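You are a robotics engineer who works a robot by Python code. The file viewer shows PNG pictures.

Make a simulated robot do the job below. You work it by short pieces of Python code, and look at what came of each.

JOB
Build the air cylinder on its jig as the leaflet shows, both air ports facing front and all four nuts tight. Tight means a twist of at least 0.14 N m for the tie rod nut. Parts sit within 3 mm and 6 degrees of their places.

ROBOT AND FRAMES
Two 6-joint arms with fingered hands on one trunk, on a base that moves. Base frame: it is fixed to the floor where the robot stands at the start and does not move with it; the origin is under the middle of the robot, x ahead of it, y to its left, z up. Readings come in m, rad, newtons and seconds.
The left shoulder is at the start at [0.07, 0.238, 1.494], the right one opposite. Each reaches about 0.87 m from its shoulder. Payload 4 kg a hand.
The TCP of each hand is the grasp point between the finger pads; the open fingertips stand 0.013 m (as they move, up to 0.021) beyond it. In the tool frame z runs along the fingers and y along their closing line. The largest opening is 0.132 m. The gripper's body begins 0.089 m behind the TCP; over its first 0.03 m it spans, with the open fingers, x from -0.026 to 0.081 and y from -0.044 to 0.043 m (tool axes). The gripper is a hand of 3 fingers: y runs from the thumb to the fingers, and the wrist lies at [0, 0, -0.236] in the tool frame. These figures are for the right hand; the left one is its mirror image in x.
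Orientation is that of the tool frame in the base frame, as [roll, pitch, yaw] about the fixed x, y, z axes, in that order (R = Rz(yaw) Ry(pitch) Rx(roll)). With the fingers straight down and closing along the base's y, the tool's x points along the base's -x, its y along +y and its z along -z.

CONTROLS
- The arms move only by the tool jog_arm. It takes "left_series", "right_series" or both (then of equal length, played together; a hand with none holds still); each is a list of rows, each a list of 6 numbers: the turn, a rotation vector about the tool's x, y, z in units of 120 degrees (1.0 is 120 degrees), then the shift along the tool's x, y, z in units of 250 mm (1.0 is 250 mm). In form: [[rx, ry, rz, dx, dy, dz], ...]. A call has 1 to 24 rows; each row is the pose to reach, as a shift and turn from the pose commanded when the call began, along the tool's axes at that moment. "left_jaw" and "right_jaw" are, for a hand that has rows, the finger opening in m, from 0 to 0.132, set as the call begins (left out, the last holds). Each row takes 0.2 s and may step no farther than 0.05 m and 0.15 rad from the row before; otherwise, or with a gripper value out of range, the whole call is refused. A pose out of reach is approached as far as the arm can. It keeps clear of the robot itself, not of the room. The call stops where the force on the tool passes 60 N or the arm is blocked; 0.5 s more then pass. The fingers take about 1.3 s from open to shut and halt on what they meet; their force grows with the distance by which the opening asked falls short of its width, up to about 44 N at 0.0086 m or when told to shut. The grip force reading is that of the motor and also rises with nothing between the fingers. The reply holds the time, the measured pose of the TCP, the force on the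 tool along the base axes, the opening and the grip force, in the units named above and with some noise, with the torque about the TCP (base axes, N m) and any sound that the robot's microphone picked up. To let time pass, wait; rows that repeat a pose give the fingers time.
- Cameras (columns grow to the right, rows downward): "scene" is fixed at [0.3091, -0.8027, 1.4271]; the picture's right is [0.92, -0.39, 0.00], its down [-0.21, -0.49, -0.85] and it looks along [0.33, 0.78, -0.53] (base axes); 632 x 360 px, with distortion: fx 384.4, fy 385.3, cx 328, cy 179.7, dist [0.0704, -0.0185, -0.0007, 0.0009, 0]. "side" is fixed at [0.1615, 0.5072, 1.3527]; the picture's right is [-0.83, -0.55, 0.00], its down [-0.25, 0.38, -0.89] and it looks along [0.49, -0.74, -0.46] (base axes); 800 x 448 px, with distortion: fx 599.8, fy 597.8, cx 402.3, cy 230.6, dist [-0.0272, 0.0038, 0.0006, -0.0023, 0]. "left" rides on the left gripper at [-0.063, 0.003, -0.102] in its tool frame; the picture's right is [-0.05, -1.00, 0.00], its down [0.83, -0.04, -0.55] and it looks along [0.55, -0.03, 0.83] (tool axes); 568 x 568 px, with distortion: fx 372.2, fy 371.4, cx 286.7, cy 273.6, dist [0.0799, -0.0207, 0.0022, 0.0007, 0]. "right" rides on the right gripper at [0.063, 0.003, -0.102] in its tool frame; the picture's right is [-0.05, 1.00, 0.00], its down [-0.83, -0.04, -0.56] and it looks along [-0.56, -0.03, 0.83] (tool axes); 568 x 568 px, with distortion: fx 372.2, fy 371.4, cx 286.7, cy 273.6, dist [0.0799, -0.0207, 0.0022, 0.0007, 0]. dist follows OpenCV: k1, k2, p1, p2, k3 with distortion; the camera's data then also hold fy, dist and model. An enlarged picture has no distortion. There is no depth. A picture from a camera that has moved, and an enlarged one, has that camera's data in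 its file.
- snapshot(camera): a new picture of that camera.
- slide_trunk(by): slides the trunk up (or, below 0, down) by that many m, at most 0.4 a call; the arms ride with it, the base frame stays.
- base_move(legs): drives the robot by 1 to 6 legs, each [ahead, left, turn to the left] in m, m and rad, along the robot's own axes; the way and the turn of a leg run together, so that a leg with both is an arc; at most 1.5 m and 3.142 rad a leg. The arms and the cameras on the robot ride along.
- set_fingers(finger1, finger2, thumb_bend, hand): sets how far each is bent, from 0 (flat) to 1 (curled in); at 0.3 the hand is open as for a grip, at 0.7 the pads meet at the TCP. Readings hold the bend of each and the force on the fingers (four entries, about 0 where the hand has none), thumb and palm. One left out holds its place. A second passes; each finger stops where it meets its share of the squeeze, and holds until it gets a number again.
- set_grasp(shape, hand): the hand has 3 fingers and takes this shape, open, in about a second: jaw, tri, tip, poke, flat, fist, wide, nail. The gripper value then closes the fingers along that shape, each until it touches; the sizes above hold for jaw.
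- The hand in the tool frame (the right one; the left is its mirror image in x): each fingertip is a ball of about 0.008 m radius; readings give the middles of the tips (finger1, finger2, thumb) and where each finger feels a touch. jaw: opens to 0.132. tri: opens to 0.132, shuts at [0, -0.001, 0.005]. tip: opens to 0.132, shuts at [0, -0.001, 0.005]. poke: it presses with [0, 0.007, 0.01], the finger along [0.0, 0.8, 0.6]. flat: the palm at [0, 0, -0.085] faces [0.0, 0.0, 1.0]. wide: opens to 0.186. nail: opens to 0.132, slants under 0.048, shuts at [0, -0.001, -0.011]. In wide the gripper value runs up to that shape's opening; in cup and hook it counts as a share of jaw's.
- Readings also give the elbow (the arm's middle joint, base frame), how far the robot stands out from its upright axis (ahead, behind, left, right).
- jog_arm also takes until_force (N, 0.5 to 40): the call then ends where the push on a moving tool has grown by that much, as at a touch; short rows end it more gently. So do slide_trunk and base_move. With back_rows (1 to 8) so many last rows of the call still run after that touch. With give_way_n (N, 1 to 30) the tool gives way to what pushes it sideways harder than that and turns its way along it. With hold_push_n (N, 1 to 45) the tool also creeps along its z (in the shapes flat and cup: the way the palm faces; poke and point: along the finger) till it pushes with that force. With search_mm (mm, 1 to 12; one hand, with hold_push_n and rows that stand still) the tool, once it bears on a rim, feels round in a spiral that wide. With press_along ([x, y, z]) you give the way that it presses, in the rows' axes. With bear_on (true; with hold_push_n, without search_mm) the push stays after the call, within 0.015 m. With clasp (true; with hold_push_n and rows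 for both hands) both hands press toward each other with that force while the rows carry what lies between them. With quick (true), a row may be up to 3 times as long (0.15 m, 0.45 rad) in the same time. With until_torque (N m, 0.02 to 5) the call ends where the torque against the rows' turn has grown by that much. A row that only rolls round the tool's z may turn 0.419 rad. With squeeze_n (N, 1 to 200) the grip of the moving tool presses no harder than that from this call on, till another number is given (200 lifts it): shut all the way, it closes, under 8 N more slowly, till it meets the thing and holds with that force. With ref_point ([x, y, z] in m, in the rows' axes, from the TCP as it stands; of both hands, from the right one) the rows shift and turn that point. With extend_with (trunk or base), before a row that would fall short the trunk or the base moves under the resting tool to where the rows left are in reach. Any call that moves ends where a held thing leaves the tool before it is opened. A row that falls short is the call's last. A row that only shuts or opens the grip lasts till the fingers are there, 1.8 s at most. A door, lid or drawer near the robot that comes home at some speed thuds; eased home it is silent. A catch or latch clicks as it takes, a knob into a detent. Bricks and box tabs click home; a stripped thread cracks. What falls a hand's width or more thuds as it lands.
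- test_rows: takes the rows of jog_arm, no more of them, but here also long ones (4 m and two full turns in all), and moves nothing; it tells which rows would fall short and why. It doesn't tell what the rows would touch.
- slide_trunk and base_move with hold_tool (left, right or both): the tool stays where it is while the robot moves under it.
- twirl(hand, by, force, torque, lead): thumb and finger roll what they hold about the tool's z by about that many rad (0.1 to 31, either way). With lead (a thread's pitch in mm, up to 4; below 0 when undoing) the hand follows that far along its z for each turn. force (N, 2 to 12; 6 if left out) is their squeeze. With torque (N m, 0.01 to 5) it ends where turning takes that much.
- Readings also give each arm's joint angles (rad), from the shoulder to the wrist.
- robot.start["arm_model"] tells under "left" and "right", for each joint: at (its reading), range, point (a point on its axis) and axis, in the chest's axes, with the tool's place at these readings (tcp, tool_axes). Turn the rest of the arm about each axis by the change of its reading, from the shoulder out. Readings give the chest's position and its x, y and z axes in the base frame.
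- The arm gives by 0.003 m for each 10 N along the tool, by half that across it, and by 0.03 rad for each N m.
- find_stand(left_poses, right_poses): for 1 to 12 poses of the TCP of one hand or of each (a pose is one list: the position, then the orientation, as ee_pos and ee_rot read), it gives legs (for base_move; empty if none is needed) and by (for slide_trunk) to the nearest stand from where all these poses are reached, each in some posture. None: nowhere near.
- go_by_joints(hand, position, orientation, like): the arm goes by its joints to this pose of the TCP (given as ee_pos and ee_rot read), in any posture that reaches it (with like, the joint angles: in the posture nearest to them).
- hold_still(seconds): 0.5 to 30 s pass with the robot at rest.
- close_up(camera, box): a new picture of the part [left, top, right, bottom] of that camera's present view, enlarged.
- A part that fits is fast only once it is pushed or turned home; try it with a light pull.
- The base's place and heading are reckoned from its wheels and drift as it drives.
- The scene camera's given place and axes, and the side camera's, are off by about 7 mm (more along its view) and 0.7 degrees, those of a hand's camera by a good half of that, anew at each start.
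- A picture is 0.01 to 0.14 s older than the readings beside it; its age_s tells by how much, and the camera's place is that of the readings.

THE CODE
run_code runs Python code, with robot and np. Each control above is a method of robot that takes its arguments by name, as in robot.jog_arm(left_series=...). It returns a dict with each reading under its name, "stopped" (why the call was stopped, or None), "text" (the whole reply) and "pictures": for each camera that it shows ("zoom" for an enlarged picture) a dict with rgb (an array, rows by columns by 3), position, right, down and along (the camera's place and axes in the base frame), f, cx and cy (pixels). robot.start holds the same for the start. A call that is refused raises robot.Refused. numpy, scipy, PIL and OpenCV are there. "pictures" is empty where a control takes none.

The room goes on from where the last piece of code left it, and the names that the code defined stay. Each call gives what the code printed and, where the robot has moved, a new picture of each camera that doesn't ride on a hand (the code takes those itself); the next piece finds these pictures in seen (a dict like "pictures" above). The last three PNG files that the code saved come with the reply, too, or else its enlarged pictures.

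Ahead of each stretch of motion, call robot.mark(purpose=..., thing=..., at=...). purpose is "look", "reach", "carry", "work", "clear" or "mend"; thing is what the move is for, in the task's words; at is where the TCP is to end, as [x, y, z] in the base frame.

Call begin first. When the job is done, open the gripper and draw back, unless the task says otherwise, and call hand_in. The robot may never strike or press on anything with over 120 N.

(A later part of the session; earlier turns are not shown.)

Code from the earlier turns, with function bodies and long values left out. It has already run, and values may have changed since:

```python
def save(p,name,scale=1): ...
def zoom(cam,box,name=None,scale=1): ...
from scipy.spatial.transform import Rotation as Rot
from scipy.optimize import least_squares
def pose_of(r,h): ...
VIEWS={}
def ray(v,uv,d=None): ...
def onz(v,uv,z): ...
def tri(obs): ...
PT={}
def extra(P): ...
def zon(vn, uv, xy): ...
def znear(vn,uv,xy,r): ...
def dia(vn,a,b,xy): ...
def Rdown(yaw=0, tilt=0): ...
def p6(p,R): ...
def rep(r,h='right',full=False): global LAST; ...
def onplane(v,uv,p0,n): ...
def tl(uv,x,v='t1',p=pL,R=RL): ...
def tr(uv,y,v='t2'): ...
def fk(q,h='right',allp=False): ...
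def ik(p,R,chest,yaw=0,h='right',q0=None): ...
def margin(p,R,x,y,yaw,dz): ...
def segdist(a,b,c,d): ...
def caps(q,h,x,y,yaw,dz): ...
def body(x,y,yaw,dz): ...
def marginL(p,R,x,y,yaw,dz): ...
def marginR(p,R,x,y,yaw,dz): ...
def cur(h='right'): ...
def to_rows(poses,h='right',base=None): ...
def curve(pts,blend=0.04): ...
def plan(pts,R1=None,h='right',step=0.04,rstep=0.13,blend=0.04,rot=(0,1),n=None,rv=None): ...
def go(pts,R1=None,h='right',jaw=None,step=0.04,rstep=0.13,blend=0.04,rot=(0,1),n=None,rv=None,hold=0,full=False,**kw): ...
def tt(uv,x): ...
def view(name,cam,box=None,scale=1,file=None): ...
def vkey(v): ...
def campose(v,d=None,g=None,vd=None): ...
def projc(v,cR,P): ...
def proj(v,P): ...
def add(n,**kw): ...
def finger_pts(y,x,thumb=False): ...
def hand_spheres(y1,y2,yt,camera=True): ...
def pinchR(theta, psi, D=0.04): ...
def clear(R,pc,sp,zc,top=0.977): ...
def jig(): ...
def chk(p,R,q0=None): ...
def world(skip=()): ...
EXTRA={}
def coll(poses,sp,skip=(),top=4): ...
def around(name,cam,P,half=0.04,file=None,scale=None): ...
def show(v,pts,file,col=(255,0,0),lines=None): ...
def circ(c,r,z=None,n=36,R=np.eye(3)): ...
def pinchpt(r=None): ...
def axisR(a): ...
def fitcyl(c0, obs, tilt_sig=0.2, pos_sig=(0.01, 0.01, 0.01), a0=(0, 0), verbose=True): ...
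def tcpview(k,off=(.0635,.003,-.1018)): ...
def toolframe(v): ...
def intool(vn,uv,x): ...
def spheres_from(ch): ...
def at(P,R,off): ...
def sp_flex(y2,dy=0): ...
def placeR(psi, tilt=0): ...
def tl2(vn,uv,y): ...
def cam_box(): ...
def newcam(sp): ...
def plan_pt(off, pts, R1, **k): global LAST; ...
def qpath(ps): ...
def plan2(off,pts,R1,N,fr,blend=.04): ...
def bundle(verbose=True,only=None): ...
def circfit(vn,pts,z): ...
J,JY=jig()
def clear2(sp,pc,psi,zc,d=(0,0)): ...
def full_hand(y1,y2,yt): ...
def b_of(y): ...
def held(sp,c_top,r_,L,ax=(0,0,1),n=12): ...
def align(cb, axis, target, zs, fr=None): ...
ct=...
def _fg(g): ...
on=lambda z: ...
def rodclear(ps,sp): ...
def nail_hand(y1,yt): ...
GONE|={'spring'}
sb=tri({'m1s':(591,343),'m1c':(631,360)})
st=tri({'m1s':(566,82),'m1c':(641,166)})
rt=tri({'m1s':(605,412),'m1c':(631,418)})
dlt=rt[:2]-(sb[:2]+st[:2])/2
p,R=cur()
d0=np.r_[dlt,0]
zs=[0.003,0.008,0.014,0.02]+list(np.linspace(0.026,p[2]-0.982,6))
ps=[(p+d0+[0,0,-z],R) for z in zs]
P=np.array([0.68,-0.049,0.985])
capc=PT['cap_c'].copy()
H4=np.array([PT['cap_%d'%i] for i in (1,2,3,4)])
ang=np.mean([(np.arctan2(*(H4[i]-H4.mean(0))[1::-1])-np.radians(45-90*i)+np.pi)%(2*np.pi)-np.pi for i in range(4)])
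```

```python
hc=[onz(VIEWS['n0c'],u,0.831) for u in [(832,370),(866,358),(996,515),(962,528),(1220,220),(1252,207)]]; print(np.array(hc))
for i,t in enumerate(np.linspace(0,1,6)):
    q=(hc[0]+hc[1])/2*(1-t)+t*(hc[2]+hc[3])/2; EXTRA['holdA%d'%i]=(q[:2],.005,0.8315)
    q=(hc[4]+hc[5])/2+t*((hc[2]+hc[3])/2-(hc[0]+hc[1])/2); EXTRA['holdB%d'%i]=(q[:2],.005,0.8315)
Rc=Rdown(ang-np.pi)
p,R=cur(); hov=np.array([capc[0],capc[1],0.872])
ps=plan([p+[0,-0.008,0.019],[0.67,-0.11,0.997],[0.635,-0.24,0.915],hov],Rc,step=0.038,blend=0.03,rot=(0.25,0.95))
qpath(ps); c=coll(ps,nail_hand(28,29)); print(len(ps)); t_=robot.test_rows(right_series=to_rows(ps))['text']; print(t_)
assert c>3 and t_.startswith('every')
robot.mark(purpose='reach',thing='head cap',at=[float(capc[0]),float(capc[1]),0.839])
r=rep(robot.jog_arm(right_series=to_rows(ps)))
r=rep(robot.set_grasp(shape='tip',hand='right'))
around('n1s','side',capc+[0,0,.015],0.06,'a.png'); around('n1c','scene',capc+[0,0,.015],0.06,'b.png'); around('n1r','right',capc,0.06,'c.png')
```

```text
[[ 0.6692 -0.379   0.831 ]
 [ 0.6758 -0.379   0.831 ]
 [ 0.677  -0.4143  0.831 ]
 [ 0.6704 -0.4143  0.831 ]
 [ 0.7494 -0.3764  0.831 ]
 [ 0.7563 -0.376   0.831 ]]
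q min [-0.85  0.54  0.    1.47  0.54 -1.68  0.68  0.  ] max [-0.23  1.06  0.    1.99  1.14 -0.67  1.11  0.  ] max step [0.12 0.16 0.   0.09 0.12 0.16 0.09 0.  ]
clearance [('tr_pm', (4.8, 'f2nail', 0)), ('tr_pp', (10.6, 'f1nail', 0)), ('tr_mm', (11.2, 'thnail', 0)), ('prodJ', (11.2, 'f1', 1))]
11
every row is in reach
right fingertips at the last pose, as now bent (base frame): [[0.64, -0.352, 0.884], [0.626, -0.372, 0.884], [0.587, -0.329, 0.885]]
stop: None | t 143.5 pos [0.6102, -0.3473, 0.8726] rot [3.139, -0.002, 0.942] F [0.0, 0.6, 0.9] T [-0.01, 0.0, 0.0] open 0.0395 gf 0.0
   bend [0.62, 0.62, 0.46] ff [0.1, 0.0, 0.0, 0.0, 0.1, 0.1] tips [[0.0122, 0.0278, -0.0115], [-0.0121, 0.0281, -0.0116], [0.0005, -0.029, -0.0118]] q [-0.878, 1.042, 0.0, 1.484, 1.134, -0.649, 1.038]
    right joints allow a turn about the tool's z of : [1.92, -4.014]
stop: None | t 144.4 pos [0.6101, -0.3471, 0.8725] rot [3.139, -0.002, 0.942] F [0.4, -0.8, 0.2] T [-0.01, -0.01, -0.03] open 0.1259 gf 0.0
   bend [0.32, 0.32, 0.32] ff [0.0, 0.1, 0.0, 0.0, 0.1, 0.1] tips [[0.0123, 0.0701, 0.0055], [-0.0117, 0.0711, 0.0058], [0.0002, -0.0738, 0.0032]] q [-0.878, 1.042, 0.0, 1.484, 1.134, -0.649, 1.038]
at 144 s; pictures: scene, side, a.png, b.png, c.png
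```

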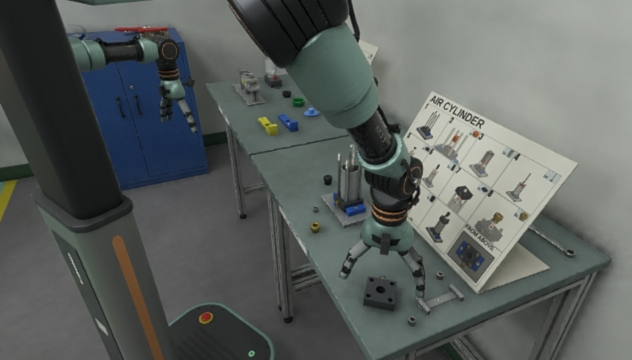

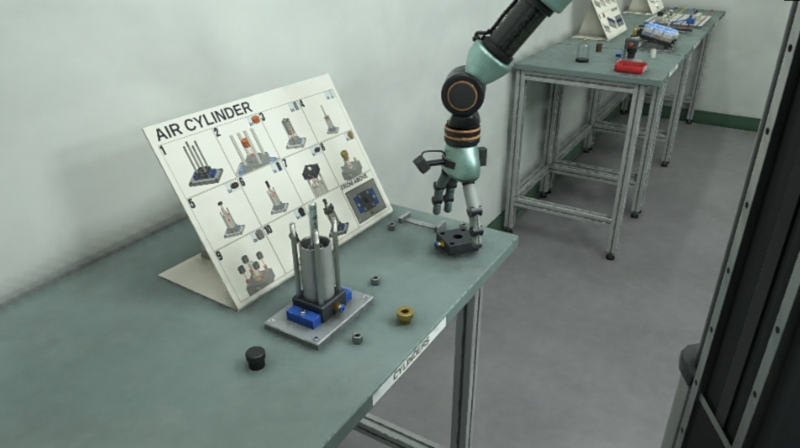

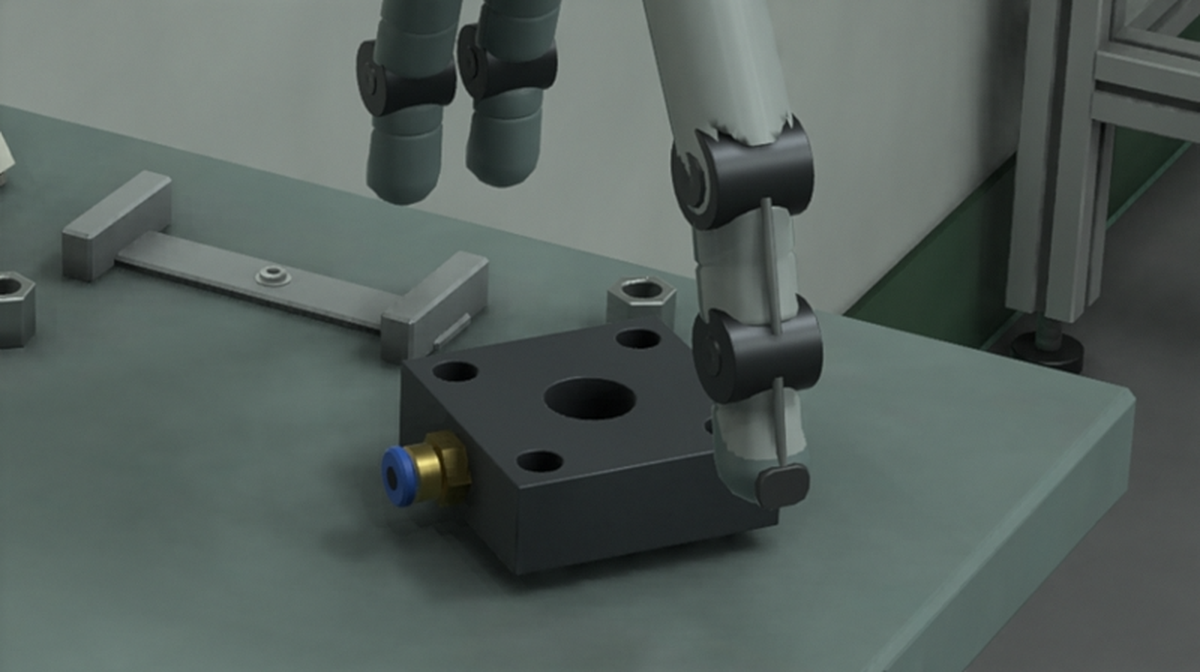

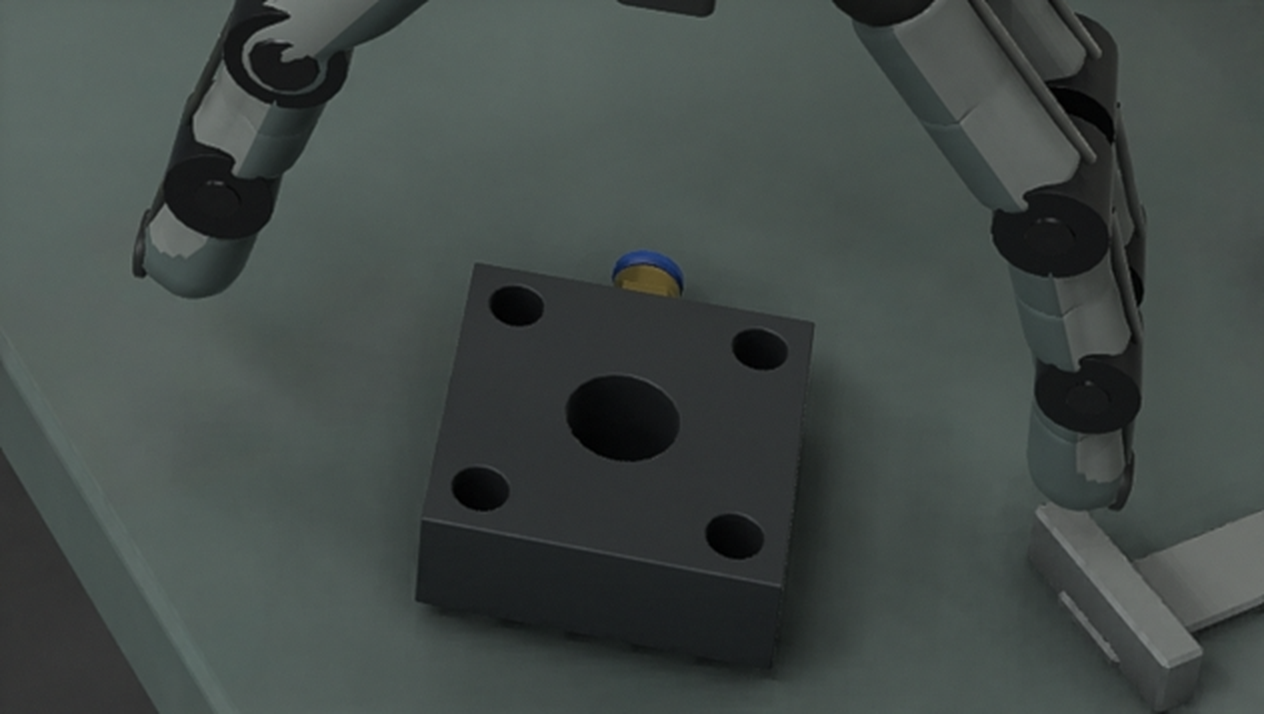

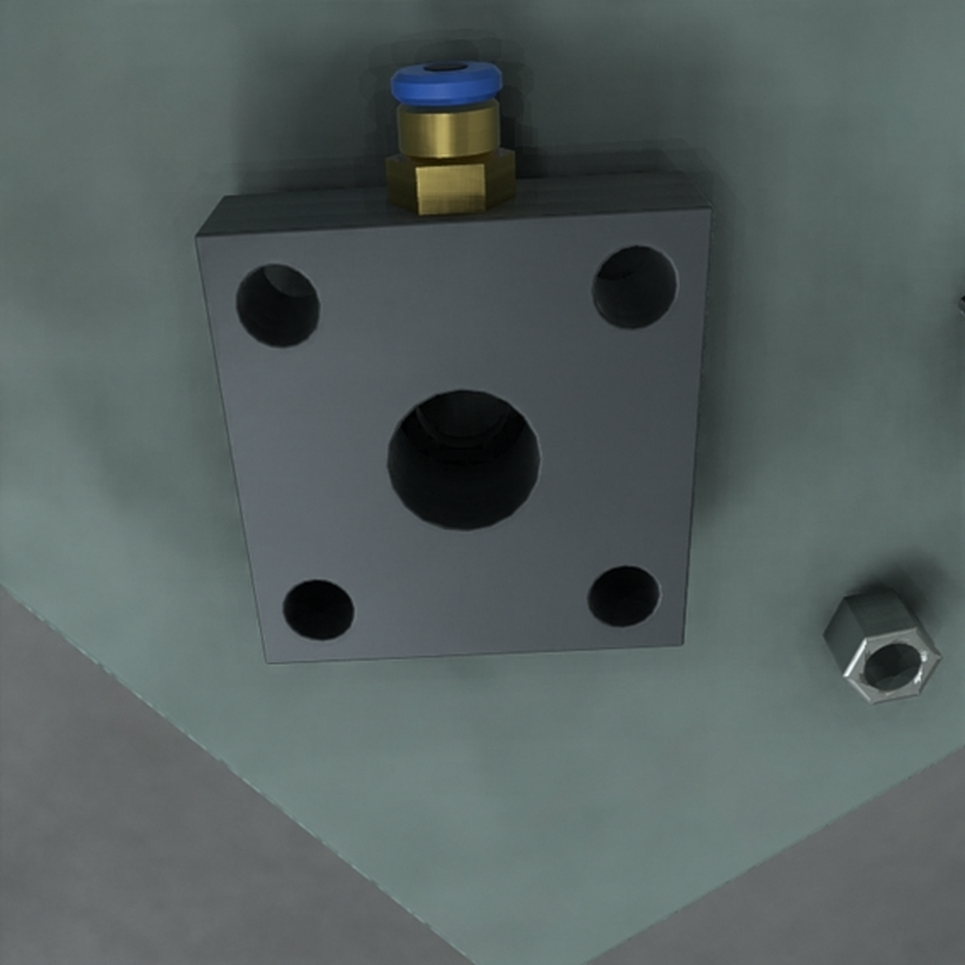

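```python
v=VIEWS['n1r']; pv,Rv_=toolframe(v)
Hh=np.array([Rv_.T@(onz(v,u,0.8438)-pv) for u in [(278,306),(636,287),(624,596),(318,610)]]); print(Hh*1000,Hh.mean(0)*1000)
a_=np.mean([(np.arctan2(*(Hh[i]-Hh.mean(0))[1::-1])-np.radians(-45+90*i)+np.pi)%(2*np.pi)-np.pi for i in range(4)]); print('yaw in tool',a_)
p,R=cur(); off=Hh.mean(0); tgt=p+R@np.array([off[0]+0.001,off[1]+0.0005,0]); tgt[2]=0.8395
R1=R@Rot.from_euler('z',a_).as_matrix()
ps=plan([tgt+[0,0,.012],tgt],R1,n=6,blend=0.005); coll(ps,full_hand(47,47,47),skip=('cap',))
r=rep(robot.jog_arm(right_series=to_rows(ps),right_jaw=0.074,squeeze_n=20))
around('n2s','side',capc,0.06,'a.png'); around('n2c','scene',capc,0.06,'b.png'); around('n2r','right',capc,0.06,'c.png')
```

```text
[[ 21.6363 -23.2456  28.3482]
 [ 21.6968  18.037   28.4342]
 [-19.3248  17.875   28.2859]
 [-19.3856 -23.3348  28.2001]] [ 1.1557 -2.6671 28.3171]
yaw in tool 0.0007820203123483083
clearance [('holdA', (10.0, 'f1', 5)), ('nutD', (21.2, 'f2', 5)), ('nutC', (77.5, 'f1', 5)), ('holdB', (78.0, 'f1', 5))]
stop: None | t 146.1 pos [0.6079, -0.343, 0.8404] rot [3.139, 0.0, 0.942] F [0.3, 0.8, 0.1] T [-0.01, -0.02, -0.01] open 0.0754 gf 0.1
   bend [0.48, 0.48, 0.47] ff [0.1, 0.0, 0.0, 0.0, 0.1, 0.0] tips [[0.0123, 0.0439, 0.0058], [-0.0115, 0.0435, 0.0048], [0.0003, -0.0472, 0.005]] q [-0.73, 0.89, 0.0, 1.36, 1.066, -0.721, 0.913]
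    right joints allow a turn about the tool's z of : [2.094, -3.84]
at 146 s; pictures: scene, side, a.png, b.png, c.png
```

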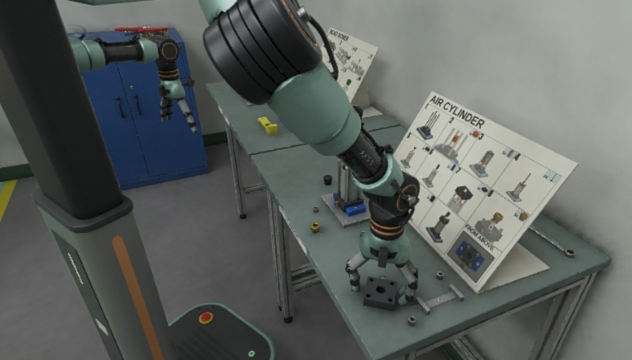

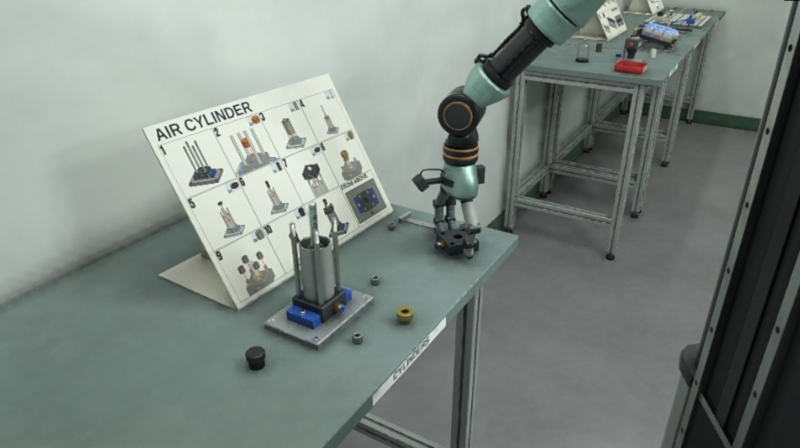

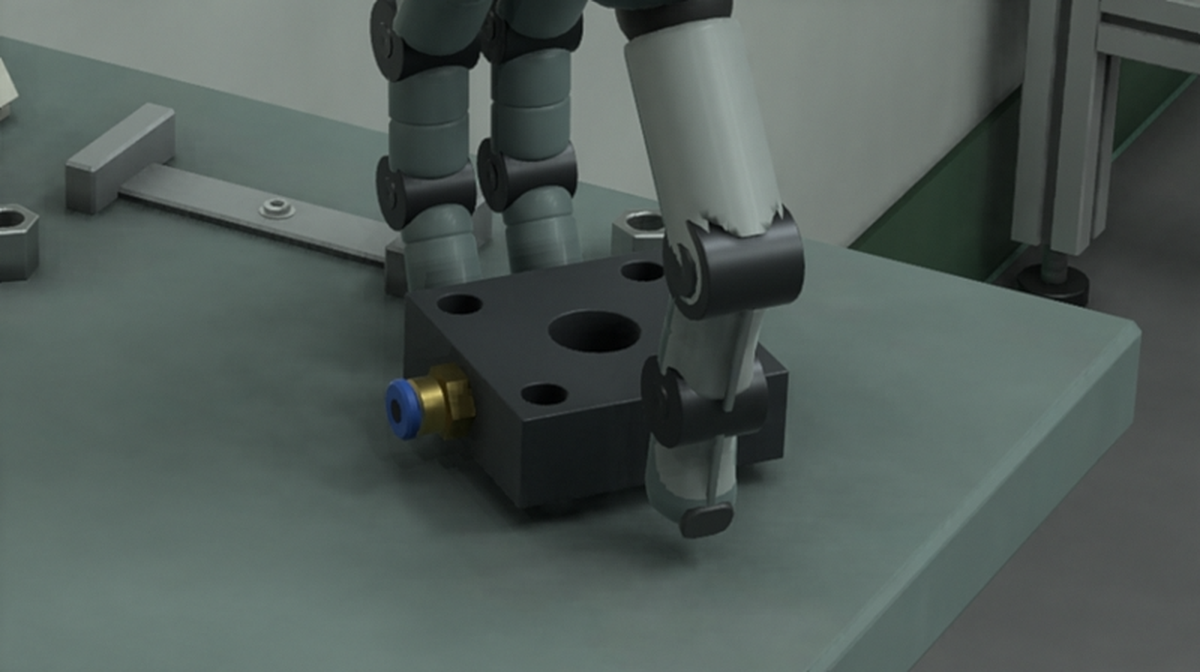

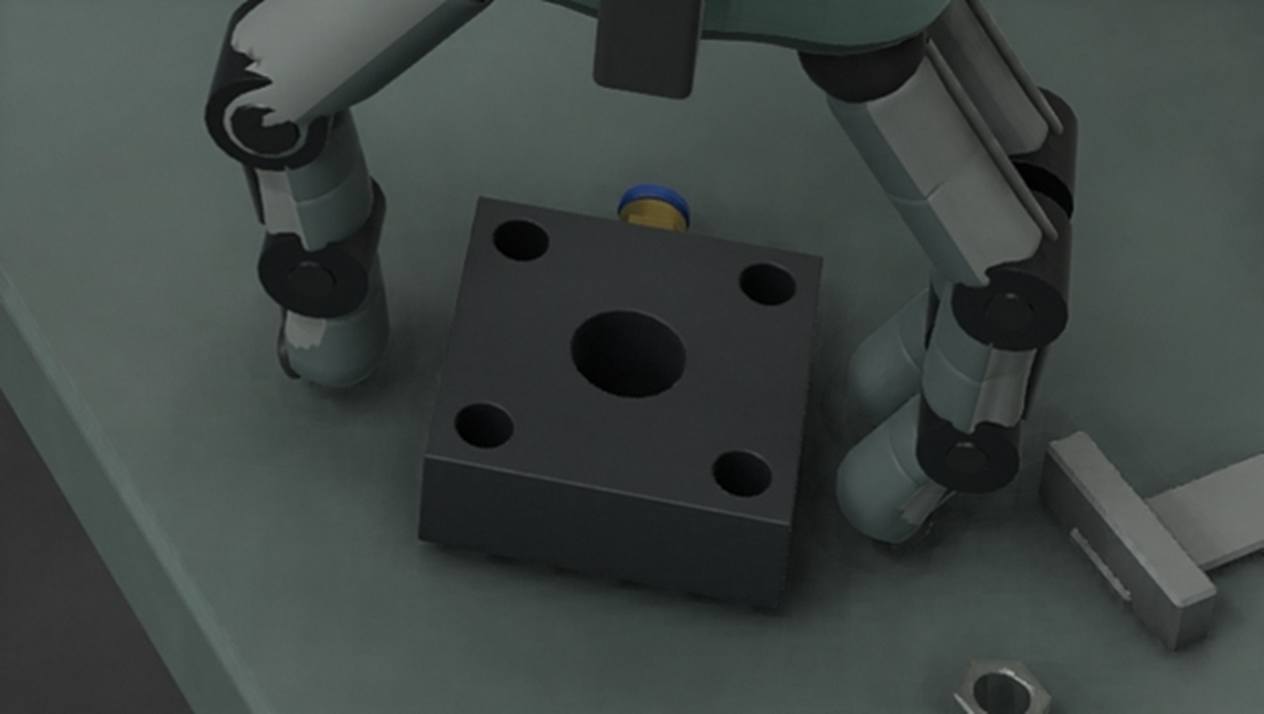

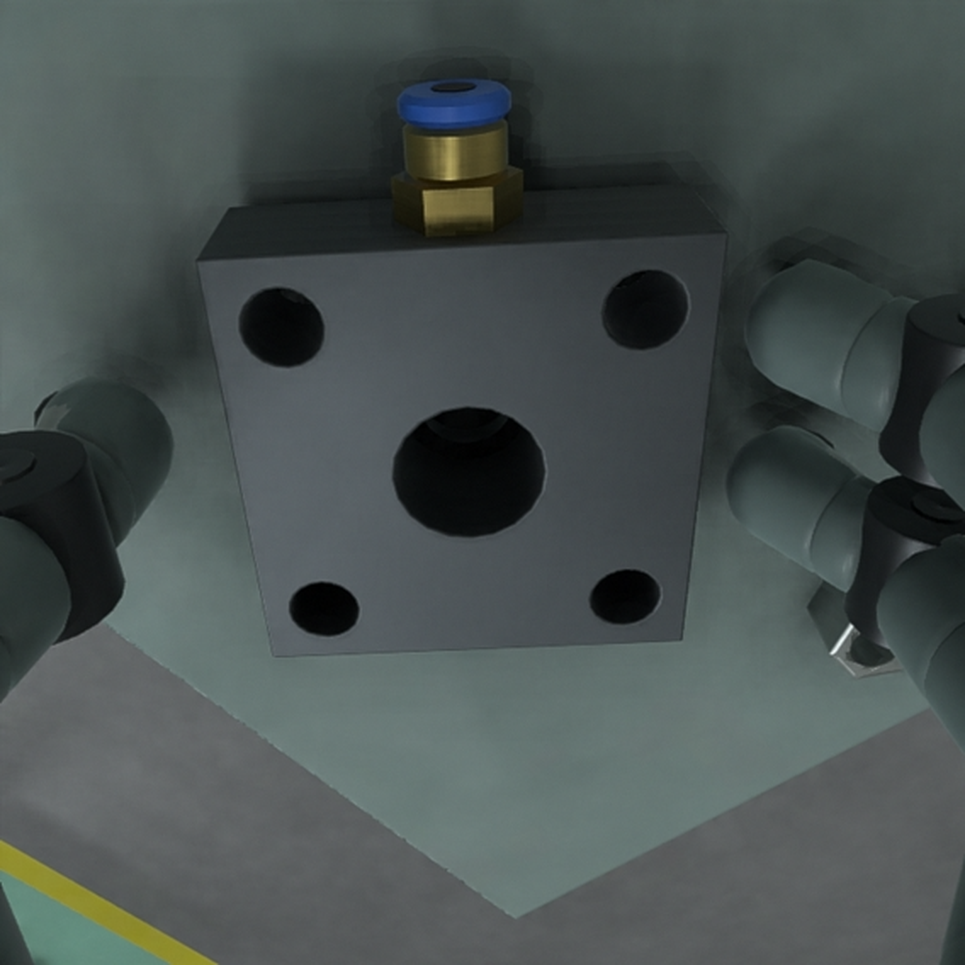

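```python
r=rep(robot.jog_arm(right_series=[[0]*6]*2,right_jaw=0.0,squeeze_n=20))
ff=r['right_finger forces']
if min(ff[0],ff[1],ff[4])>2:
    GONE|={'cap'}
    robot.mark(purpose='carry',thing='head cap',at=[0.6797,-0.049,0.96])
    p,R=cur(); r=go([p+[0,0.003,0.02]],R,n=3,hold=2)
cbox=[130,100,440,410]
around('n3s','side',capc+[0,0,.02],0.06,'a.png'); around('n3c','scene',capc+[0,0,.02],0.06,'b.png'); view('n3r','right',cbox,1.7,'c.png')
```

```text
stop: None | t 147.7 pos [0.608, -0.343, 0.8402] rot [3.139, 0.0, 0.942] F [0.5, 0.7, 0.3] T [-0.02, -0.05, 0.03] open 0.0516 gf 19.6
   bend [0.54, 0.54, 0.54] ff [9.1, 9.1, 0.0, 0.0, 17.9, 0.1] tips [[0.0115, 0.0344, 0.0055], [-0.0117, 0.034, 0.0053], [-0.0003, -0.0351, 0.0034]] q [-0.73, 0.89, 0.0, 1.36, 1.065, -0.719, 0.913]
    left_mean force : [-0.01, 0.08, -0.13]
    right_mean force : [-0.1, 0.06, -0.18]
    right_touch : [[0.0119, 0.0283, 0.0049], [-0.0107, 0.0295, 0.0053], [-0.0003, -0.0293, 0.0044]]
    right joints allow a turn about the tool's z of : [2.094, -3.84]
stop: None | t 148.8 pos [0.6102, -0.3383, 0.8605] rot [3.139, 0.0, 0.942] F [0.3, 0.8, -1.3] T [-0.02, 0.02, 0.01] open 0.0515 gf 20.3
   bend [0.54, 0.54, 0.54] ff [9.4, 9.5, 0.1, 0.0, 18.9, 0.0] tips [[0.0115, 0.0344, 0.0055], [-0.0117, 0.034, 0.0053], [-0.0003, -0.0351, 0.0034]] q [-0.812, 0.972, 0.0, 1.452, 1.082, -0.696, 1.011]
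    left_mean force : [0.02, -0.46, 0.08]
    right_mean force : [-0.28, -0.56, -1.4]
    right_touch : [[0.0125, 0.0282, 0.0048], [-0.0113, 0.0279, 0.0055], [-0.0006, -0.03, 0.0039]]
    right joints allow a turn about the tool's z of : [1.92, -4.014]
at 149 s; pictures: scene, side, a.png, b.png, c.png
```

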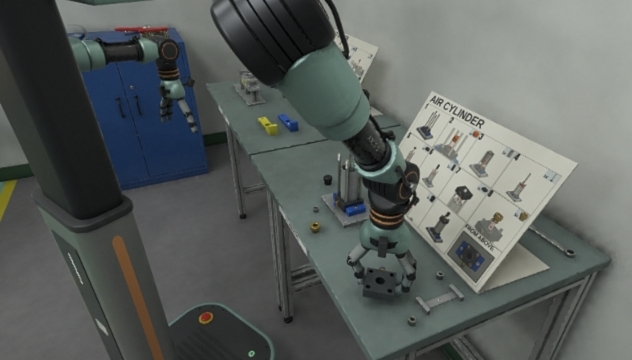

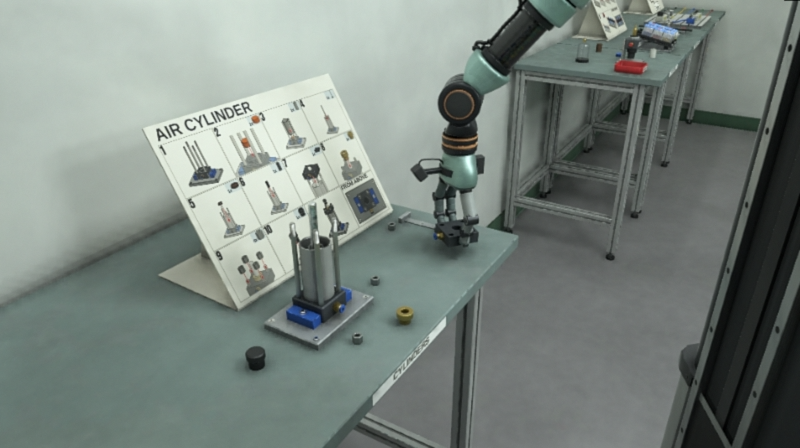

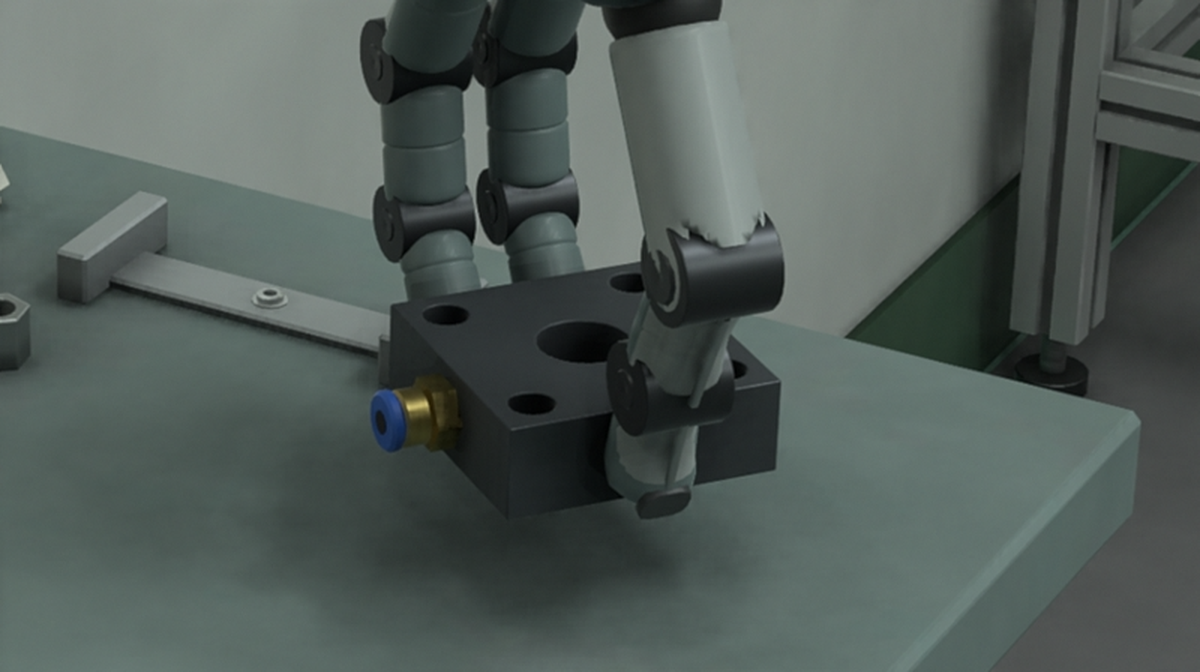

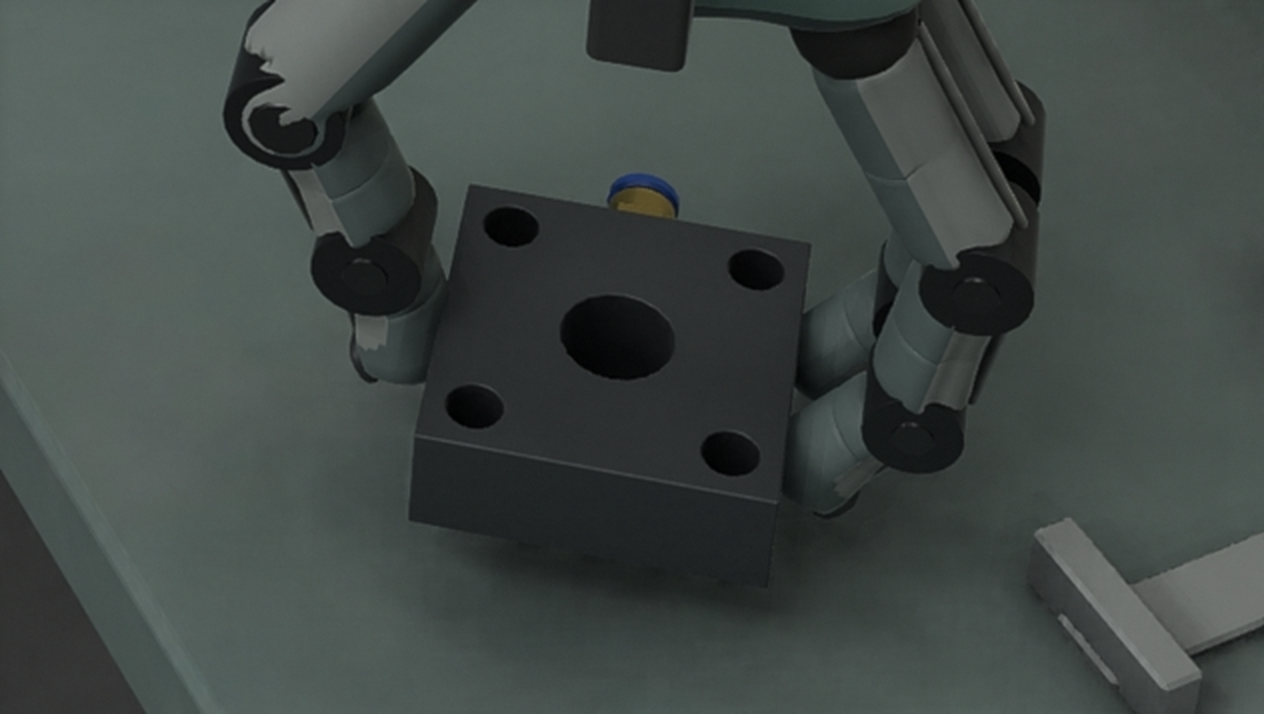

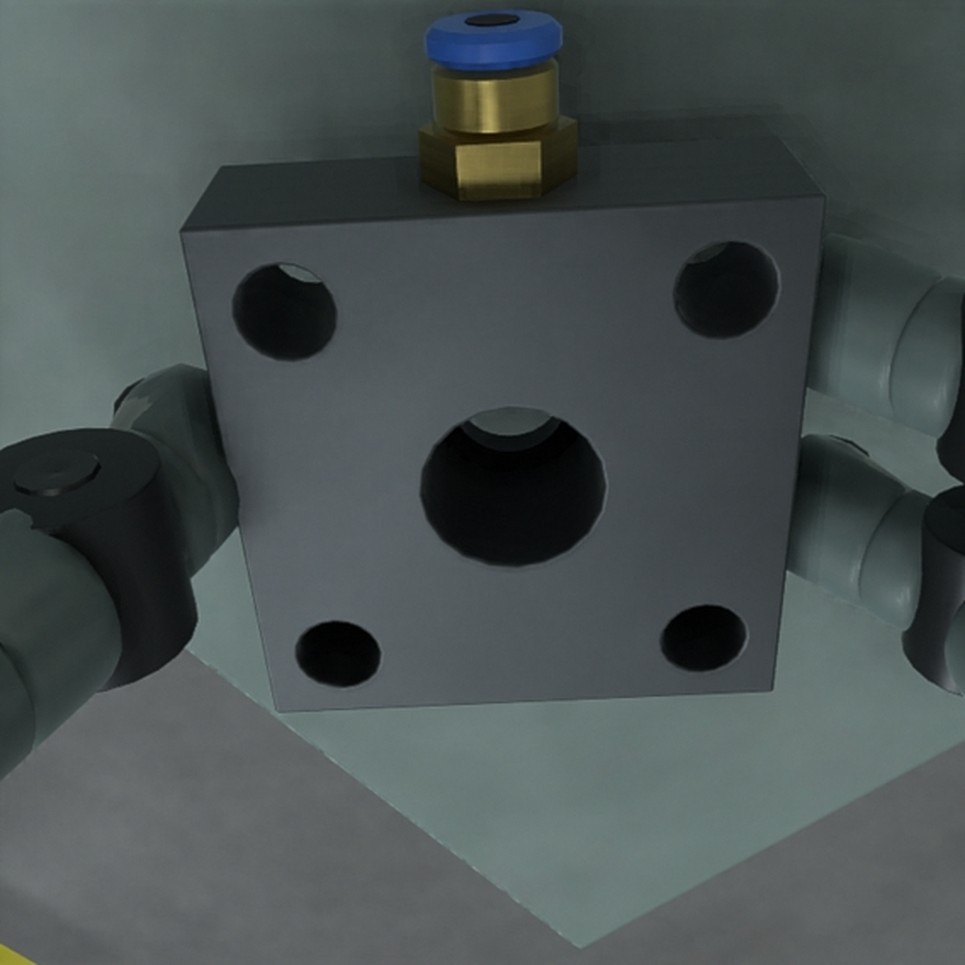

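```python
HC=0.02885; HH=0.02062
CAPP={'h_pp':(HH,HH,0),'h_pm':(HH,-HH,0),'h_mm':(-HH,-HH,0),'h_mp':(-HH,HH,0),'c_pp':(HC,HC,0),'c_pm':(HC,-HC,0),'c_mm':(-HC,-HC,0),'c_mp':(-HC,HC,0),
      'b_pp':(HC,HC,-.02),'b_pm':(HC,-HC,-.02),'b_mm':(-HC,-HC,-.02),'b_mp':(-HC,HC,-.02),'c':(0,0,0)}
# cap frame: x toward the port, z up, origin at the top centre
def fitcap(obs,c0,yaw0,free_hand=True,verbose=True):
    def f(x,det=False):
        Rr=Rot.from_rotvec(x[3:6]).as_matrix()@Rot.from_euler('z',yaw0).as_matrix(); out=[]
        for vn,d in obs.items():
            v=VIEWS[vn]; sh=x[6:9] if v['cam']=='right' and free_hand else 0
            for k,uv in d.items():
                Pw=x[:3]+Rr@np.array(CAPP[k])+sh; e=(proj(v,Pw)-uv)/(v['f']*v['scale'])*np.linalg.norm(Pw-campose(v)[0]); out.append(e)
                if det: print('  ',vn,k,(e*1000).round(2))
        return np.r_[np.concatenate(out)/.00015,x[6:9]/.001]
    s_=least_squares(f,np.r_[c0,np.zeros(6)],x_scale=.001,loss='soft_l1',f_scale=2)
    if verbose: f(s_.x,True)
    Rr=Rot.from_rotvec(s_.x[3:6]).as_matrix()@Rot.from_euler('z',yaw0).as_matrix(); sd=np.sqrt(np.diag(np.linalg.inv(s_.jac.T@s_.jac)))
    print('cap top',s_.x[:3],'axis',Rr[:,2],'heading',np.degrees(np.arctan2(Rr[1,0],Rr[0,0])),'hand shift',s_.x[6:9]*1000,'sd',(sd[:6]*1000).round(2))
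    return s_.x[:3],Rr
cc,Rcap=fitcap({'n3c':{'h_pp':(511,226),'h_pm':(756,269),'h_mm':(730,453),'h_mp':(474,406),'c_pp':(469,184),'c_pm':(811,244),'c_mm':(779,502),'c_mp':(415,435),'b_mp':(409,520),'b_mm':(767,587)},
 'n3s':{'h_pp':(532,403),'h_pm':(446,315),'c_pp':(510,430),'c_mp':(781,381),'b_pp':(508,518),'b_mp':(775,469),'c_pm':(391,304)},
 'n3r':{'c_pp':(180,232),'c_pm':(826,195),'c_mm':(774,691),'c_mp':(276,713),'b_pp':(221,166),'b_pm':(779,138)}},capc+[0,0,.02],ang)
p,R=cur(); capoff=R.T@(cc-p); capR=R.T@Rcap; print(capoff,capR)
```

```text
n3c h_pp [-0.03  0.05]
   n3c h_pm [-0.04  0.04]
   n3c h_mm [0.05 0.03]
   n3c h_mp [0.05 0.03]
   n3c c_pp [ 0.16 -0.  ]
   n3c c_pm [-0.24 -0.17]
   n3c c_mm [-0.3  -0.06]
   n3c c_mp [ 0.12 -0.05]
   n3c b_mp [0.05 0.17]
   n3c b_mm [-0.26  0.23]
   n3s h_pp [-0.07  0.02]
   n3s h_pm [-0.16 -0.14]
   n3s c_pp [ 0.1  -0.24]
   n3s c_mp [-0.09 -0.4 ]
   n3s b_pp [-0.1   0.45]
   n3s b_mp [0.05 0.09]
   n3s c_pm [-0.01 -0.04]
   n3r c_pp [-0.02 -0.15]
   n3r c_pm [-0.    0.09]
   n3r c_mm [-0.1   0.14]
   n3r c_mp [0.18 0.01]
   n3r b_pp [0.04 0.09]
   n3r b_pm [-0.04 -0.19]
cap top [ 0.6086 -0.3412  0.8637] axis [0.0034 0.0006 1.    ] heading 53.998674956707774 hand shift [-0.8898  2.1154  0.3576] sd [0.05 0.05 0.06 2.01 1.68 1.09]
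[-0.0033  0.0004 -0.0032] [[ 1.     -0.0004  0.0025]
 [-0.0005 -1.      0.0049]
 [ 0.0025 -0.0049 -1.    ]]
at 149 s; pictures: none, as the robot has not moved
```

```python
def capspheres():
    P=[]
    for x in np.linspace(-.026,.026,7):
        for y in np.linspace(-.026,.026,7):
            for z in(-.003,-.017): P.append([x,y,z])
    for a in np.linspace(0,2*np.pi,12,endpoint=False): P.append([.017*np.cos(a),.017*np.sin(a),-.022])
    for x in (.034,.04,.046): 
        for dz in(-.006,-.014):
            for y in(-.004,.004): P.append([x,y,dz])
    return np.array(P)@capR.T+capoff
b=full_hand(34,34,35); cs=capspheres(); spc=(np.r_[b[0],['held']*len(cs)],np.r_[b[1],cs],np.r_[b[2],np.full(len(cs),.003)])
Rtgt=Rot.from_euler('z',JY+np.pi).as_matrix(); R1=Rtgt@capR.T
end=np.array([J[0],J[1],1.038])-R1@np.array([-0.002,-0.0005,-0.0032])
ps=plan([[0.618,-0.28,0.905],[0.635,-0.18,0.985],[0.655,-0.11,1.043],end],R1,step=0.03,rstep=0.135,blend=0.035,rot=(0.0,0.95))
qpath(ps); c=coll(ps,spc); print(len(ps)); t_=robot.test_rows(right_series=to_rows(ps))['text']; print(t_)
assert c>5 and t_.startswith('every')
r=rep(robot.jog_arm(right_series=to_rows(ps)))
P=np.array([0.68,-0.049,1.01])
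around('o1s','side',P,0.05,'a.png'); around('o1c','scene',P,0.05,'b.png'); view('o1r','right',[130,60,440,370],1.7,'c.png')
```

```text
q min [-0.91  0.56  0.    1.47  0.58 -1.8  -0.81  0.  ] max [-0.19  1.32  0.    2.15  1.06 -0.72  0.99  0.  ] max step [0.1  0.15 0.   0.07 0.09 0.15 0.2  0.  ]
clearance [('prodJ', (8.6, 'held', 18)), ('tr_pp', (34.6, 'held', 19)), ('tr_mm', (34.7, 'held', 19)), ('tr_pm', (34.8, 'held', 19))]
20
every row is in reach
right fingertips at the last pose, as now bent (base frame): [[0.664, -0.016, 1.03], [0.688, -0.015, 1.03], [0.679, -0.085, 1.03]]
stop: None | t 153.9 pos [0.6771, -0.0506, 1.0361] rot [3.138, -0.001, -3.104] F [-0.2, 0.0, -1.4] T [0.01, 0.01, -0.03] open 0.0516 gf 20.0
   bend [0.54, 0.55, 0.54] ff [9.4, 9.5, 0.0, 0.0, 19.1, 0.1] tips [[0.0115, 0.0344, 0.0055], [-0.0117, 0.034, 0.0053], [-0.0003, -0.0351, 0.0034]] q [-0.213, 0.602, 0.0, 2.086, 0.607, -1.784, -0.787]
    right_touch : [[0.0122, 0.028, 0.0055], [-0.011, 0.0285, 0.0051], [0.0, -0.0309, 0.004]]
    right joints allow a turn about the tool's z of : [3.665, -2.094]
at 154 s; pictures: scene, side, a.png, b.png, c.png
```

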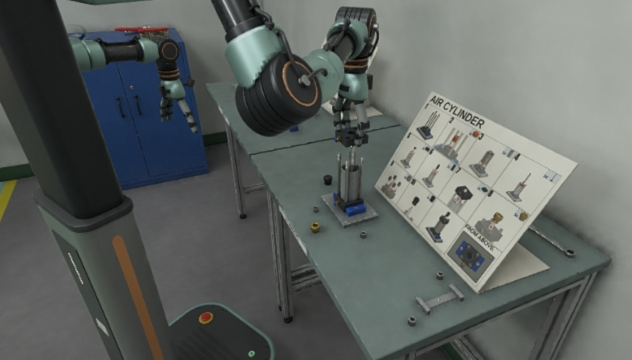

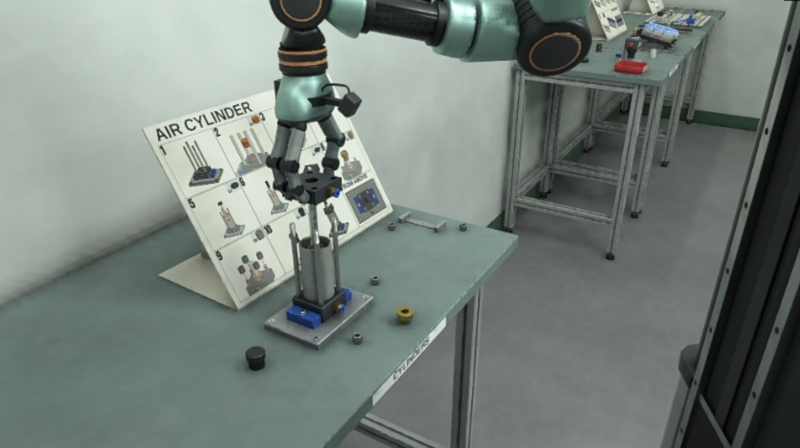

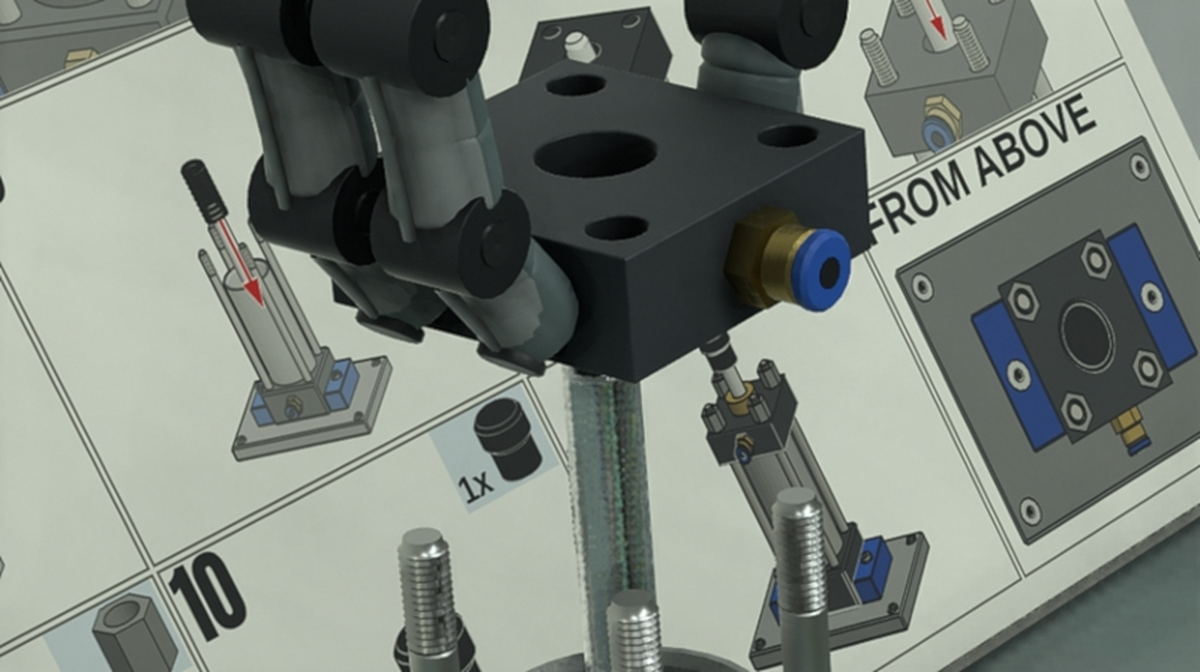

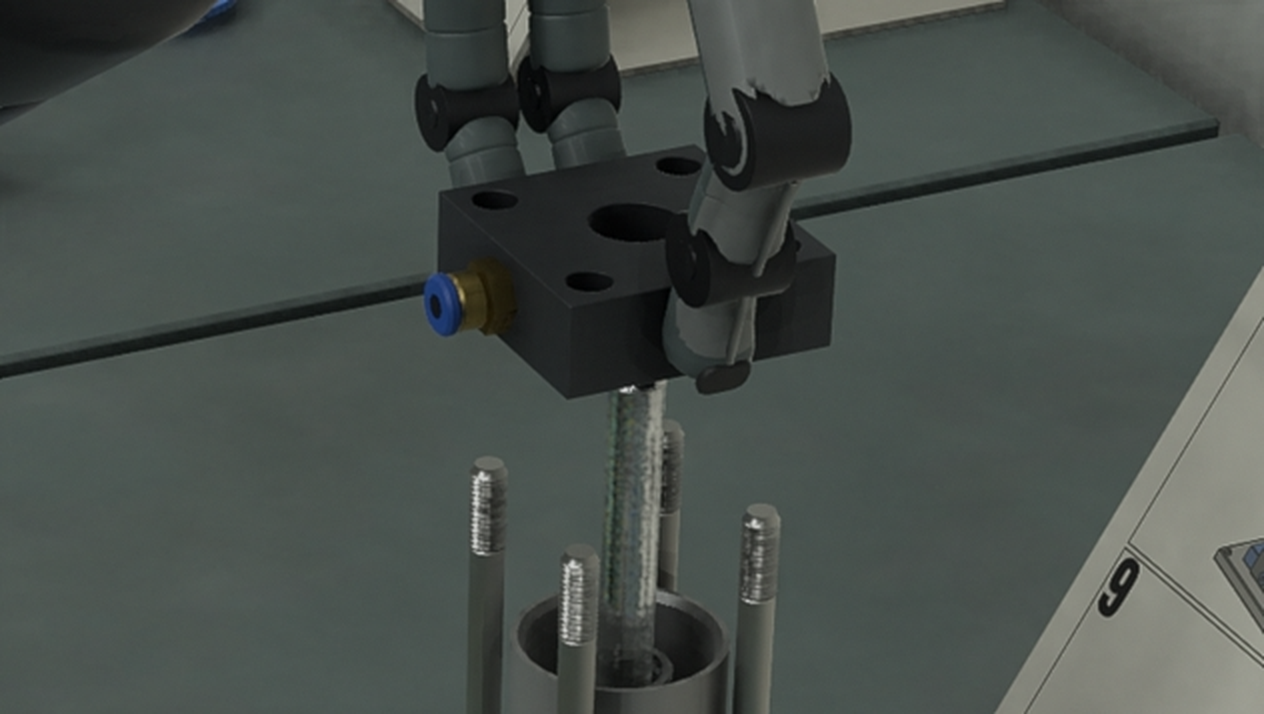

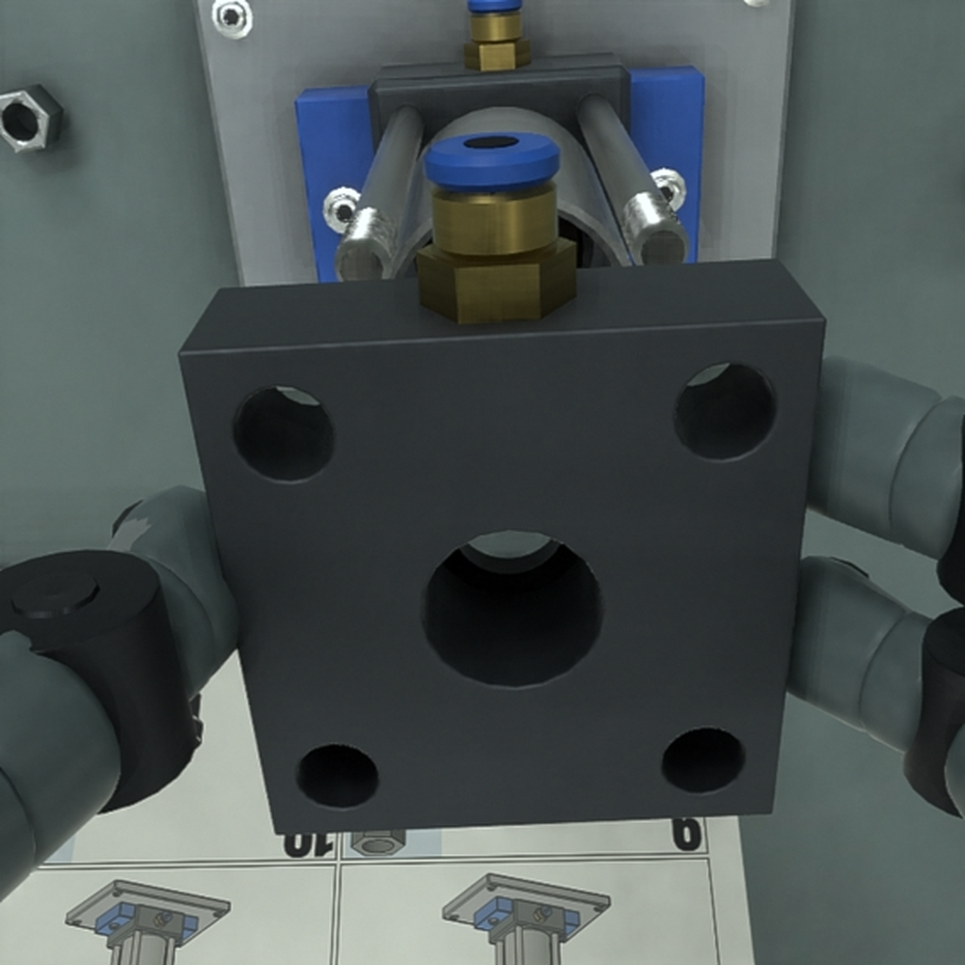

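```python
cc,Rcap=fitcap({'o1c':{'h_pp':(589,281),'h_pm':(494,200),'h_mm':(679,166),'c_pp':(570,307),'b_pp':(567,398),'c_pm':(440,192),'c_mp':(836,256),'b_mp':(830,344)},
 'o1s':{'c_pm':(626,260),'b_pm':(634,383),'c_pp':(865,129),'h_pm':(616,228),'h_pp':(787,136),'h_mp':(575,85),'c':(595,154)},
 'o1r':{'c_pp':(178,354),'c_pm':(825,320),'c_mm':(772,812),'c_mp':(275,834),'b_pp':(219,290),'b_pm':(776,259)}},np.array([J[0],J[1],1.038]),JY+np.pi,verbose=False)
print('J',J,np.degrees(JY))
print(tri({'o1s':(631,598),'o1c':(489,464)})-PT['tr_mp'],tri({'o1s':(795,495),'o1c':(580,551)})-PT['tr_mm'],tri({'o1s':(422,536),'o1c':(672,426)})-PT['tr_pp'])
print('spigot bottom',cc-0.025*Rcap[:,2], 'rod top',rt)
```

```text
cap top [ 0.6791 -0.0507  1.0393] axis [0.0035 0.0038 1.    ] heading -177.86829383870318 hand shift [-0.3072 -0.7652 -0.1341] sd [0.05 0.07 0.06 2.19 2.15 1.31]
J [ 0.6798 -0.0488  0.9792] 2.2665982828540887
[ 0.0001  0.     -0.0001] [0.     0.0003 0.    ] [ 0.001  -0.0006 -0.0002]
spigot bottom [ 0.679  -0.0508  1.0143] rod top [ 0.6808 -0.0503  1.0062]
at 154 s; pictures: none, as the robot has not moved
```

```python
p,R=cur(); o_=R.T@(cc-p); R1=Rtgt@Rcap.T@R
Jc=np.array([0.6797,-0.0489])
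way=[(0.6804,-0.0498,1.037),(0.6804,-0.0498,1.033),(0.6804,-0.0498,1.029),(0.6803,-0.0497,1.025),(0.6801,-0.0494,1.020),(*Jc,1.014),(*Jc,1.008),(*Jc,1.0025)]
ps=[(np.array(w)-R1@o_,R1) for w in way]
r=rep(robot.jog_arm(right_series=to_rows(ps),until_force=3))
P=np.array([0.68,-0.049,0.985])
around('o2s','side',P,0.045,'a.png'); around('o2c','scene',P,0.045,'b.png'); view('o2r','right',[130,60,440,370],1.7,'c.png')
```

```text
stop: None | t 156.1 pos [0.6765, -0.048, 0.9974] rot [3.132, -0.003, -3.103] F [0.1, -0.6, -1.5] T [-0.01, -0.02, -0.01] open 0.0516 gf 19.9
   bend [0.54, 0.55, 0.54] ff [9.5, 9.5, 0.0, 0.0, 19.0, 0.0] tips [[0.0115, 0.0344, 0.0055], [-0.0117, 0.034, 0.0053], [-0.0003, -0.0351, 0.0034]] q [-0.222, 0.51, 0.0, 1.988, 0.511, -1.707, -0.874]
    right_touch : [[0.0126, 0.0277, 0.0052], [-0.0122, 0.0275, 0.0051], [0.0001, -0.0301, 0.0042]]
    right joints allow a turn about the tool's z of : [3.84, -2.094]
at 156 s; pictures: scene, side, a.png, b.png, c.png
```

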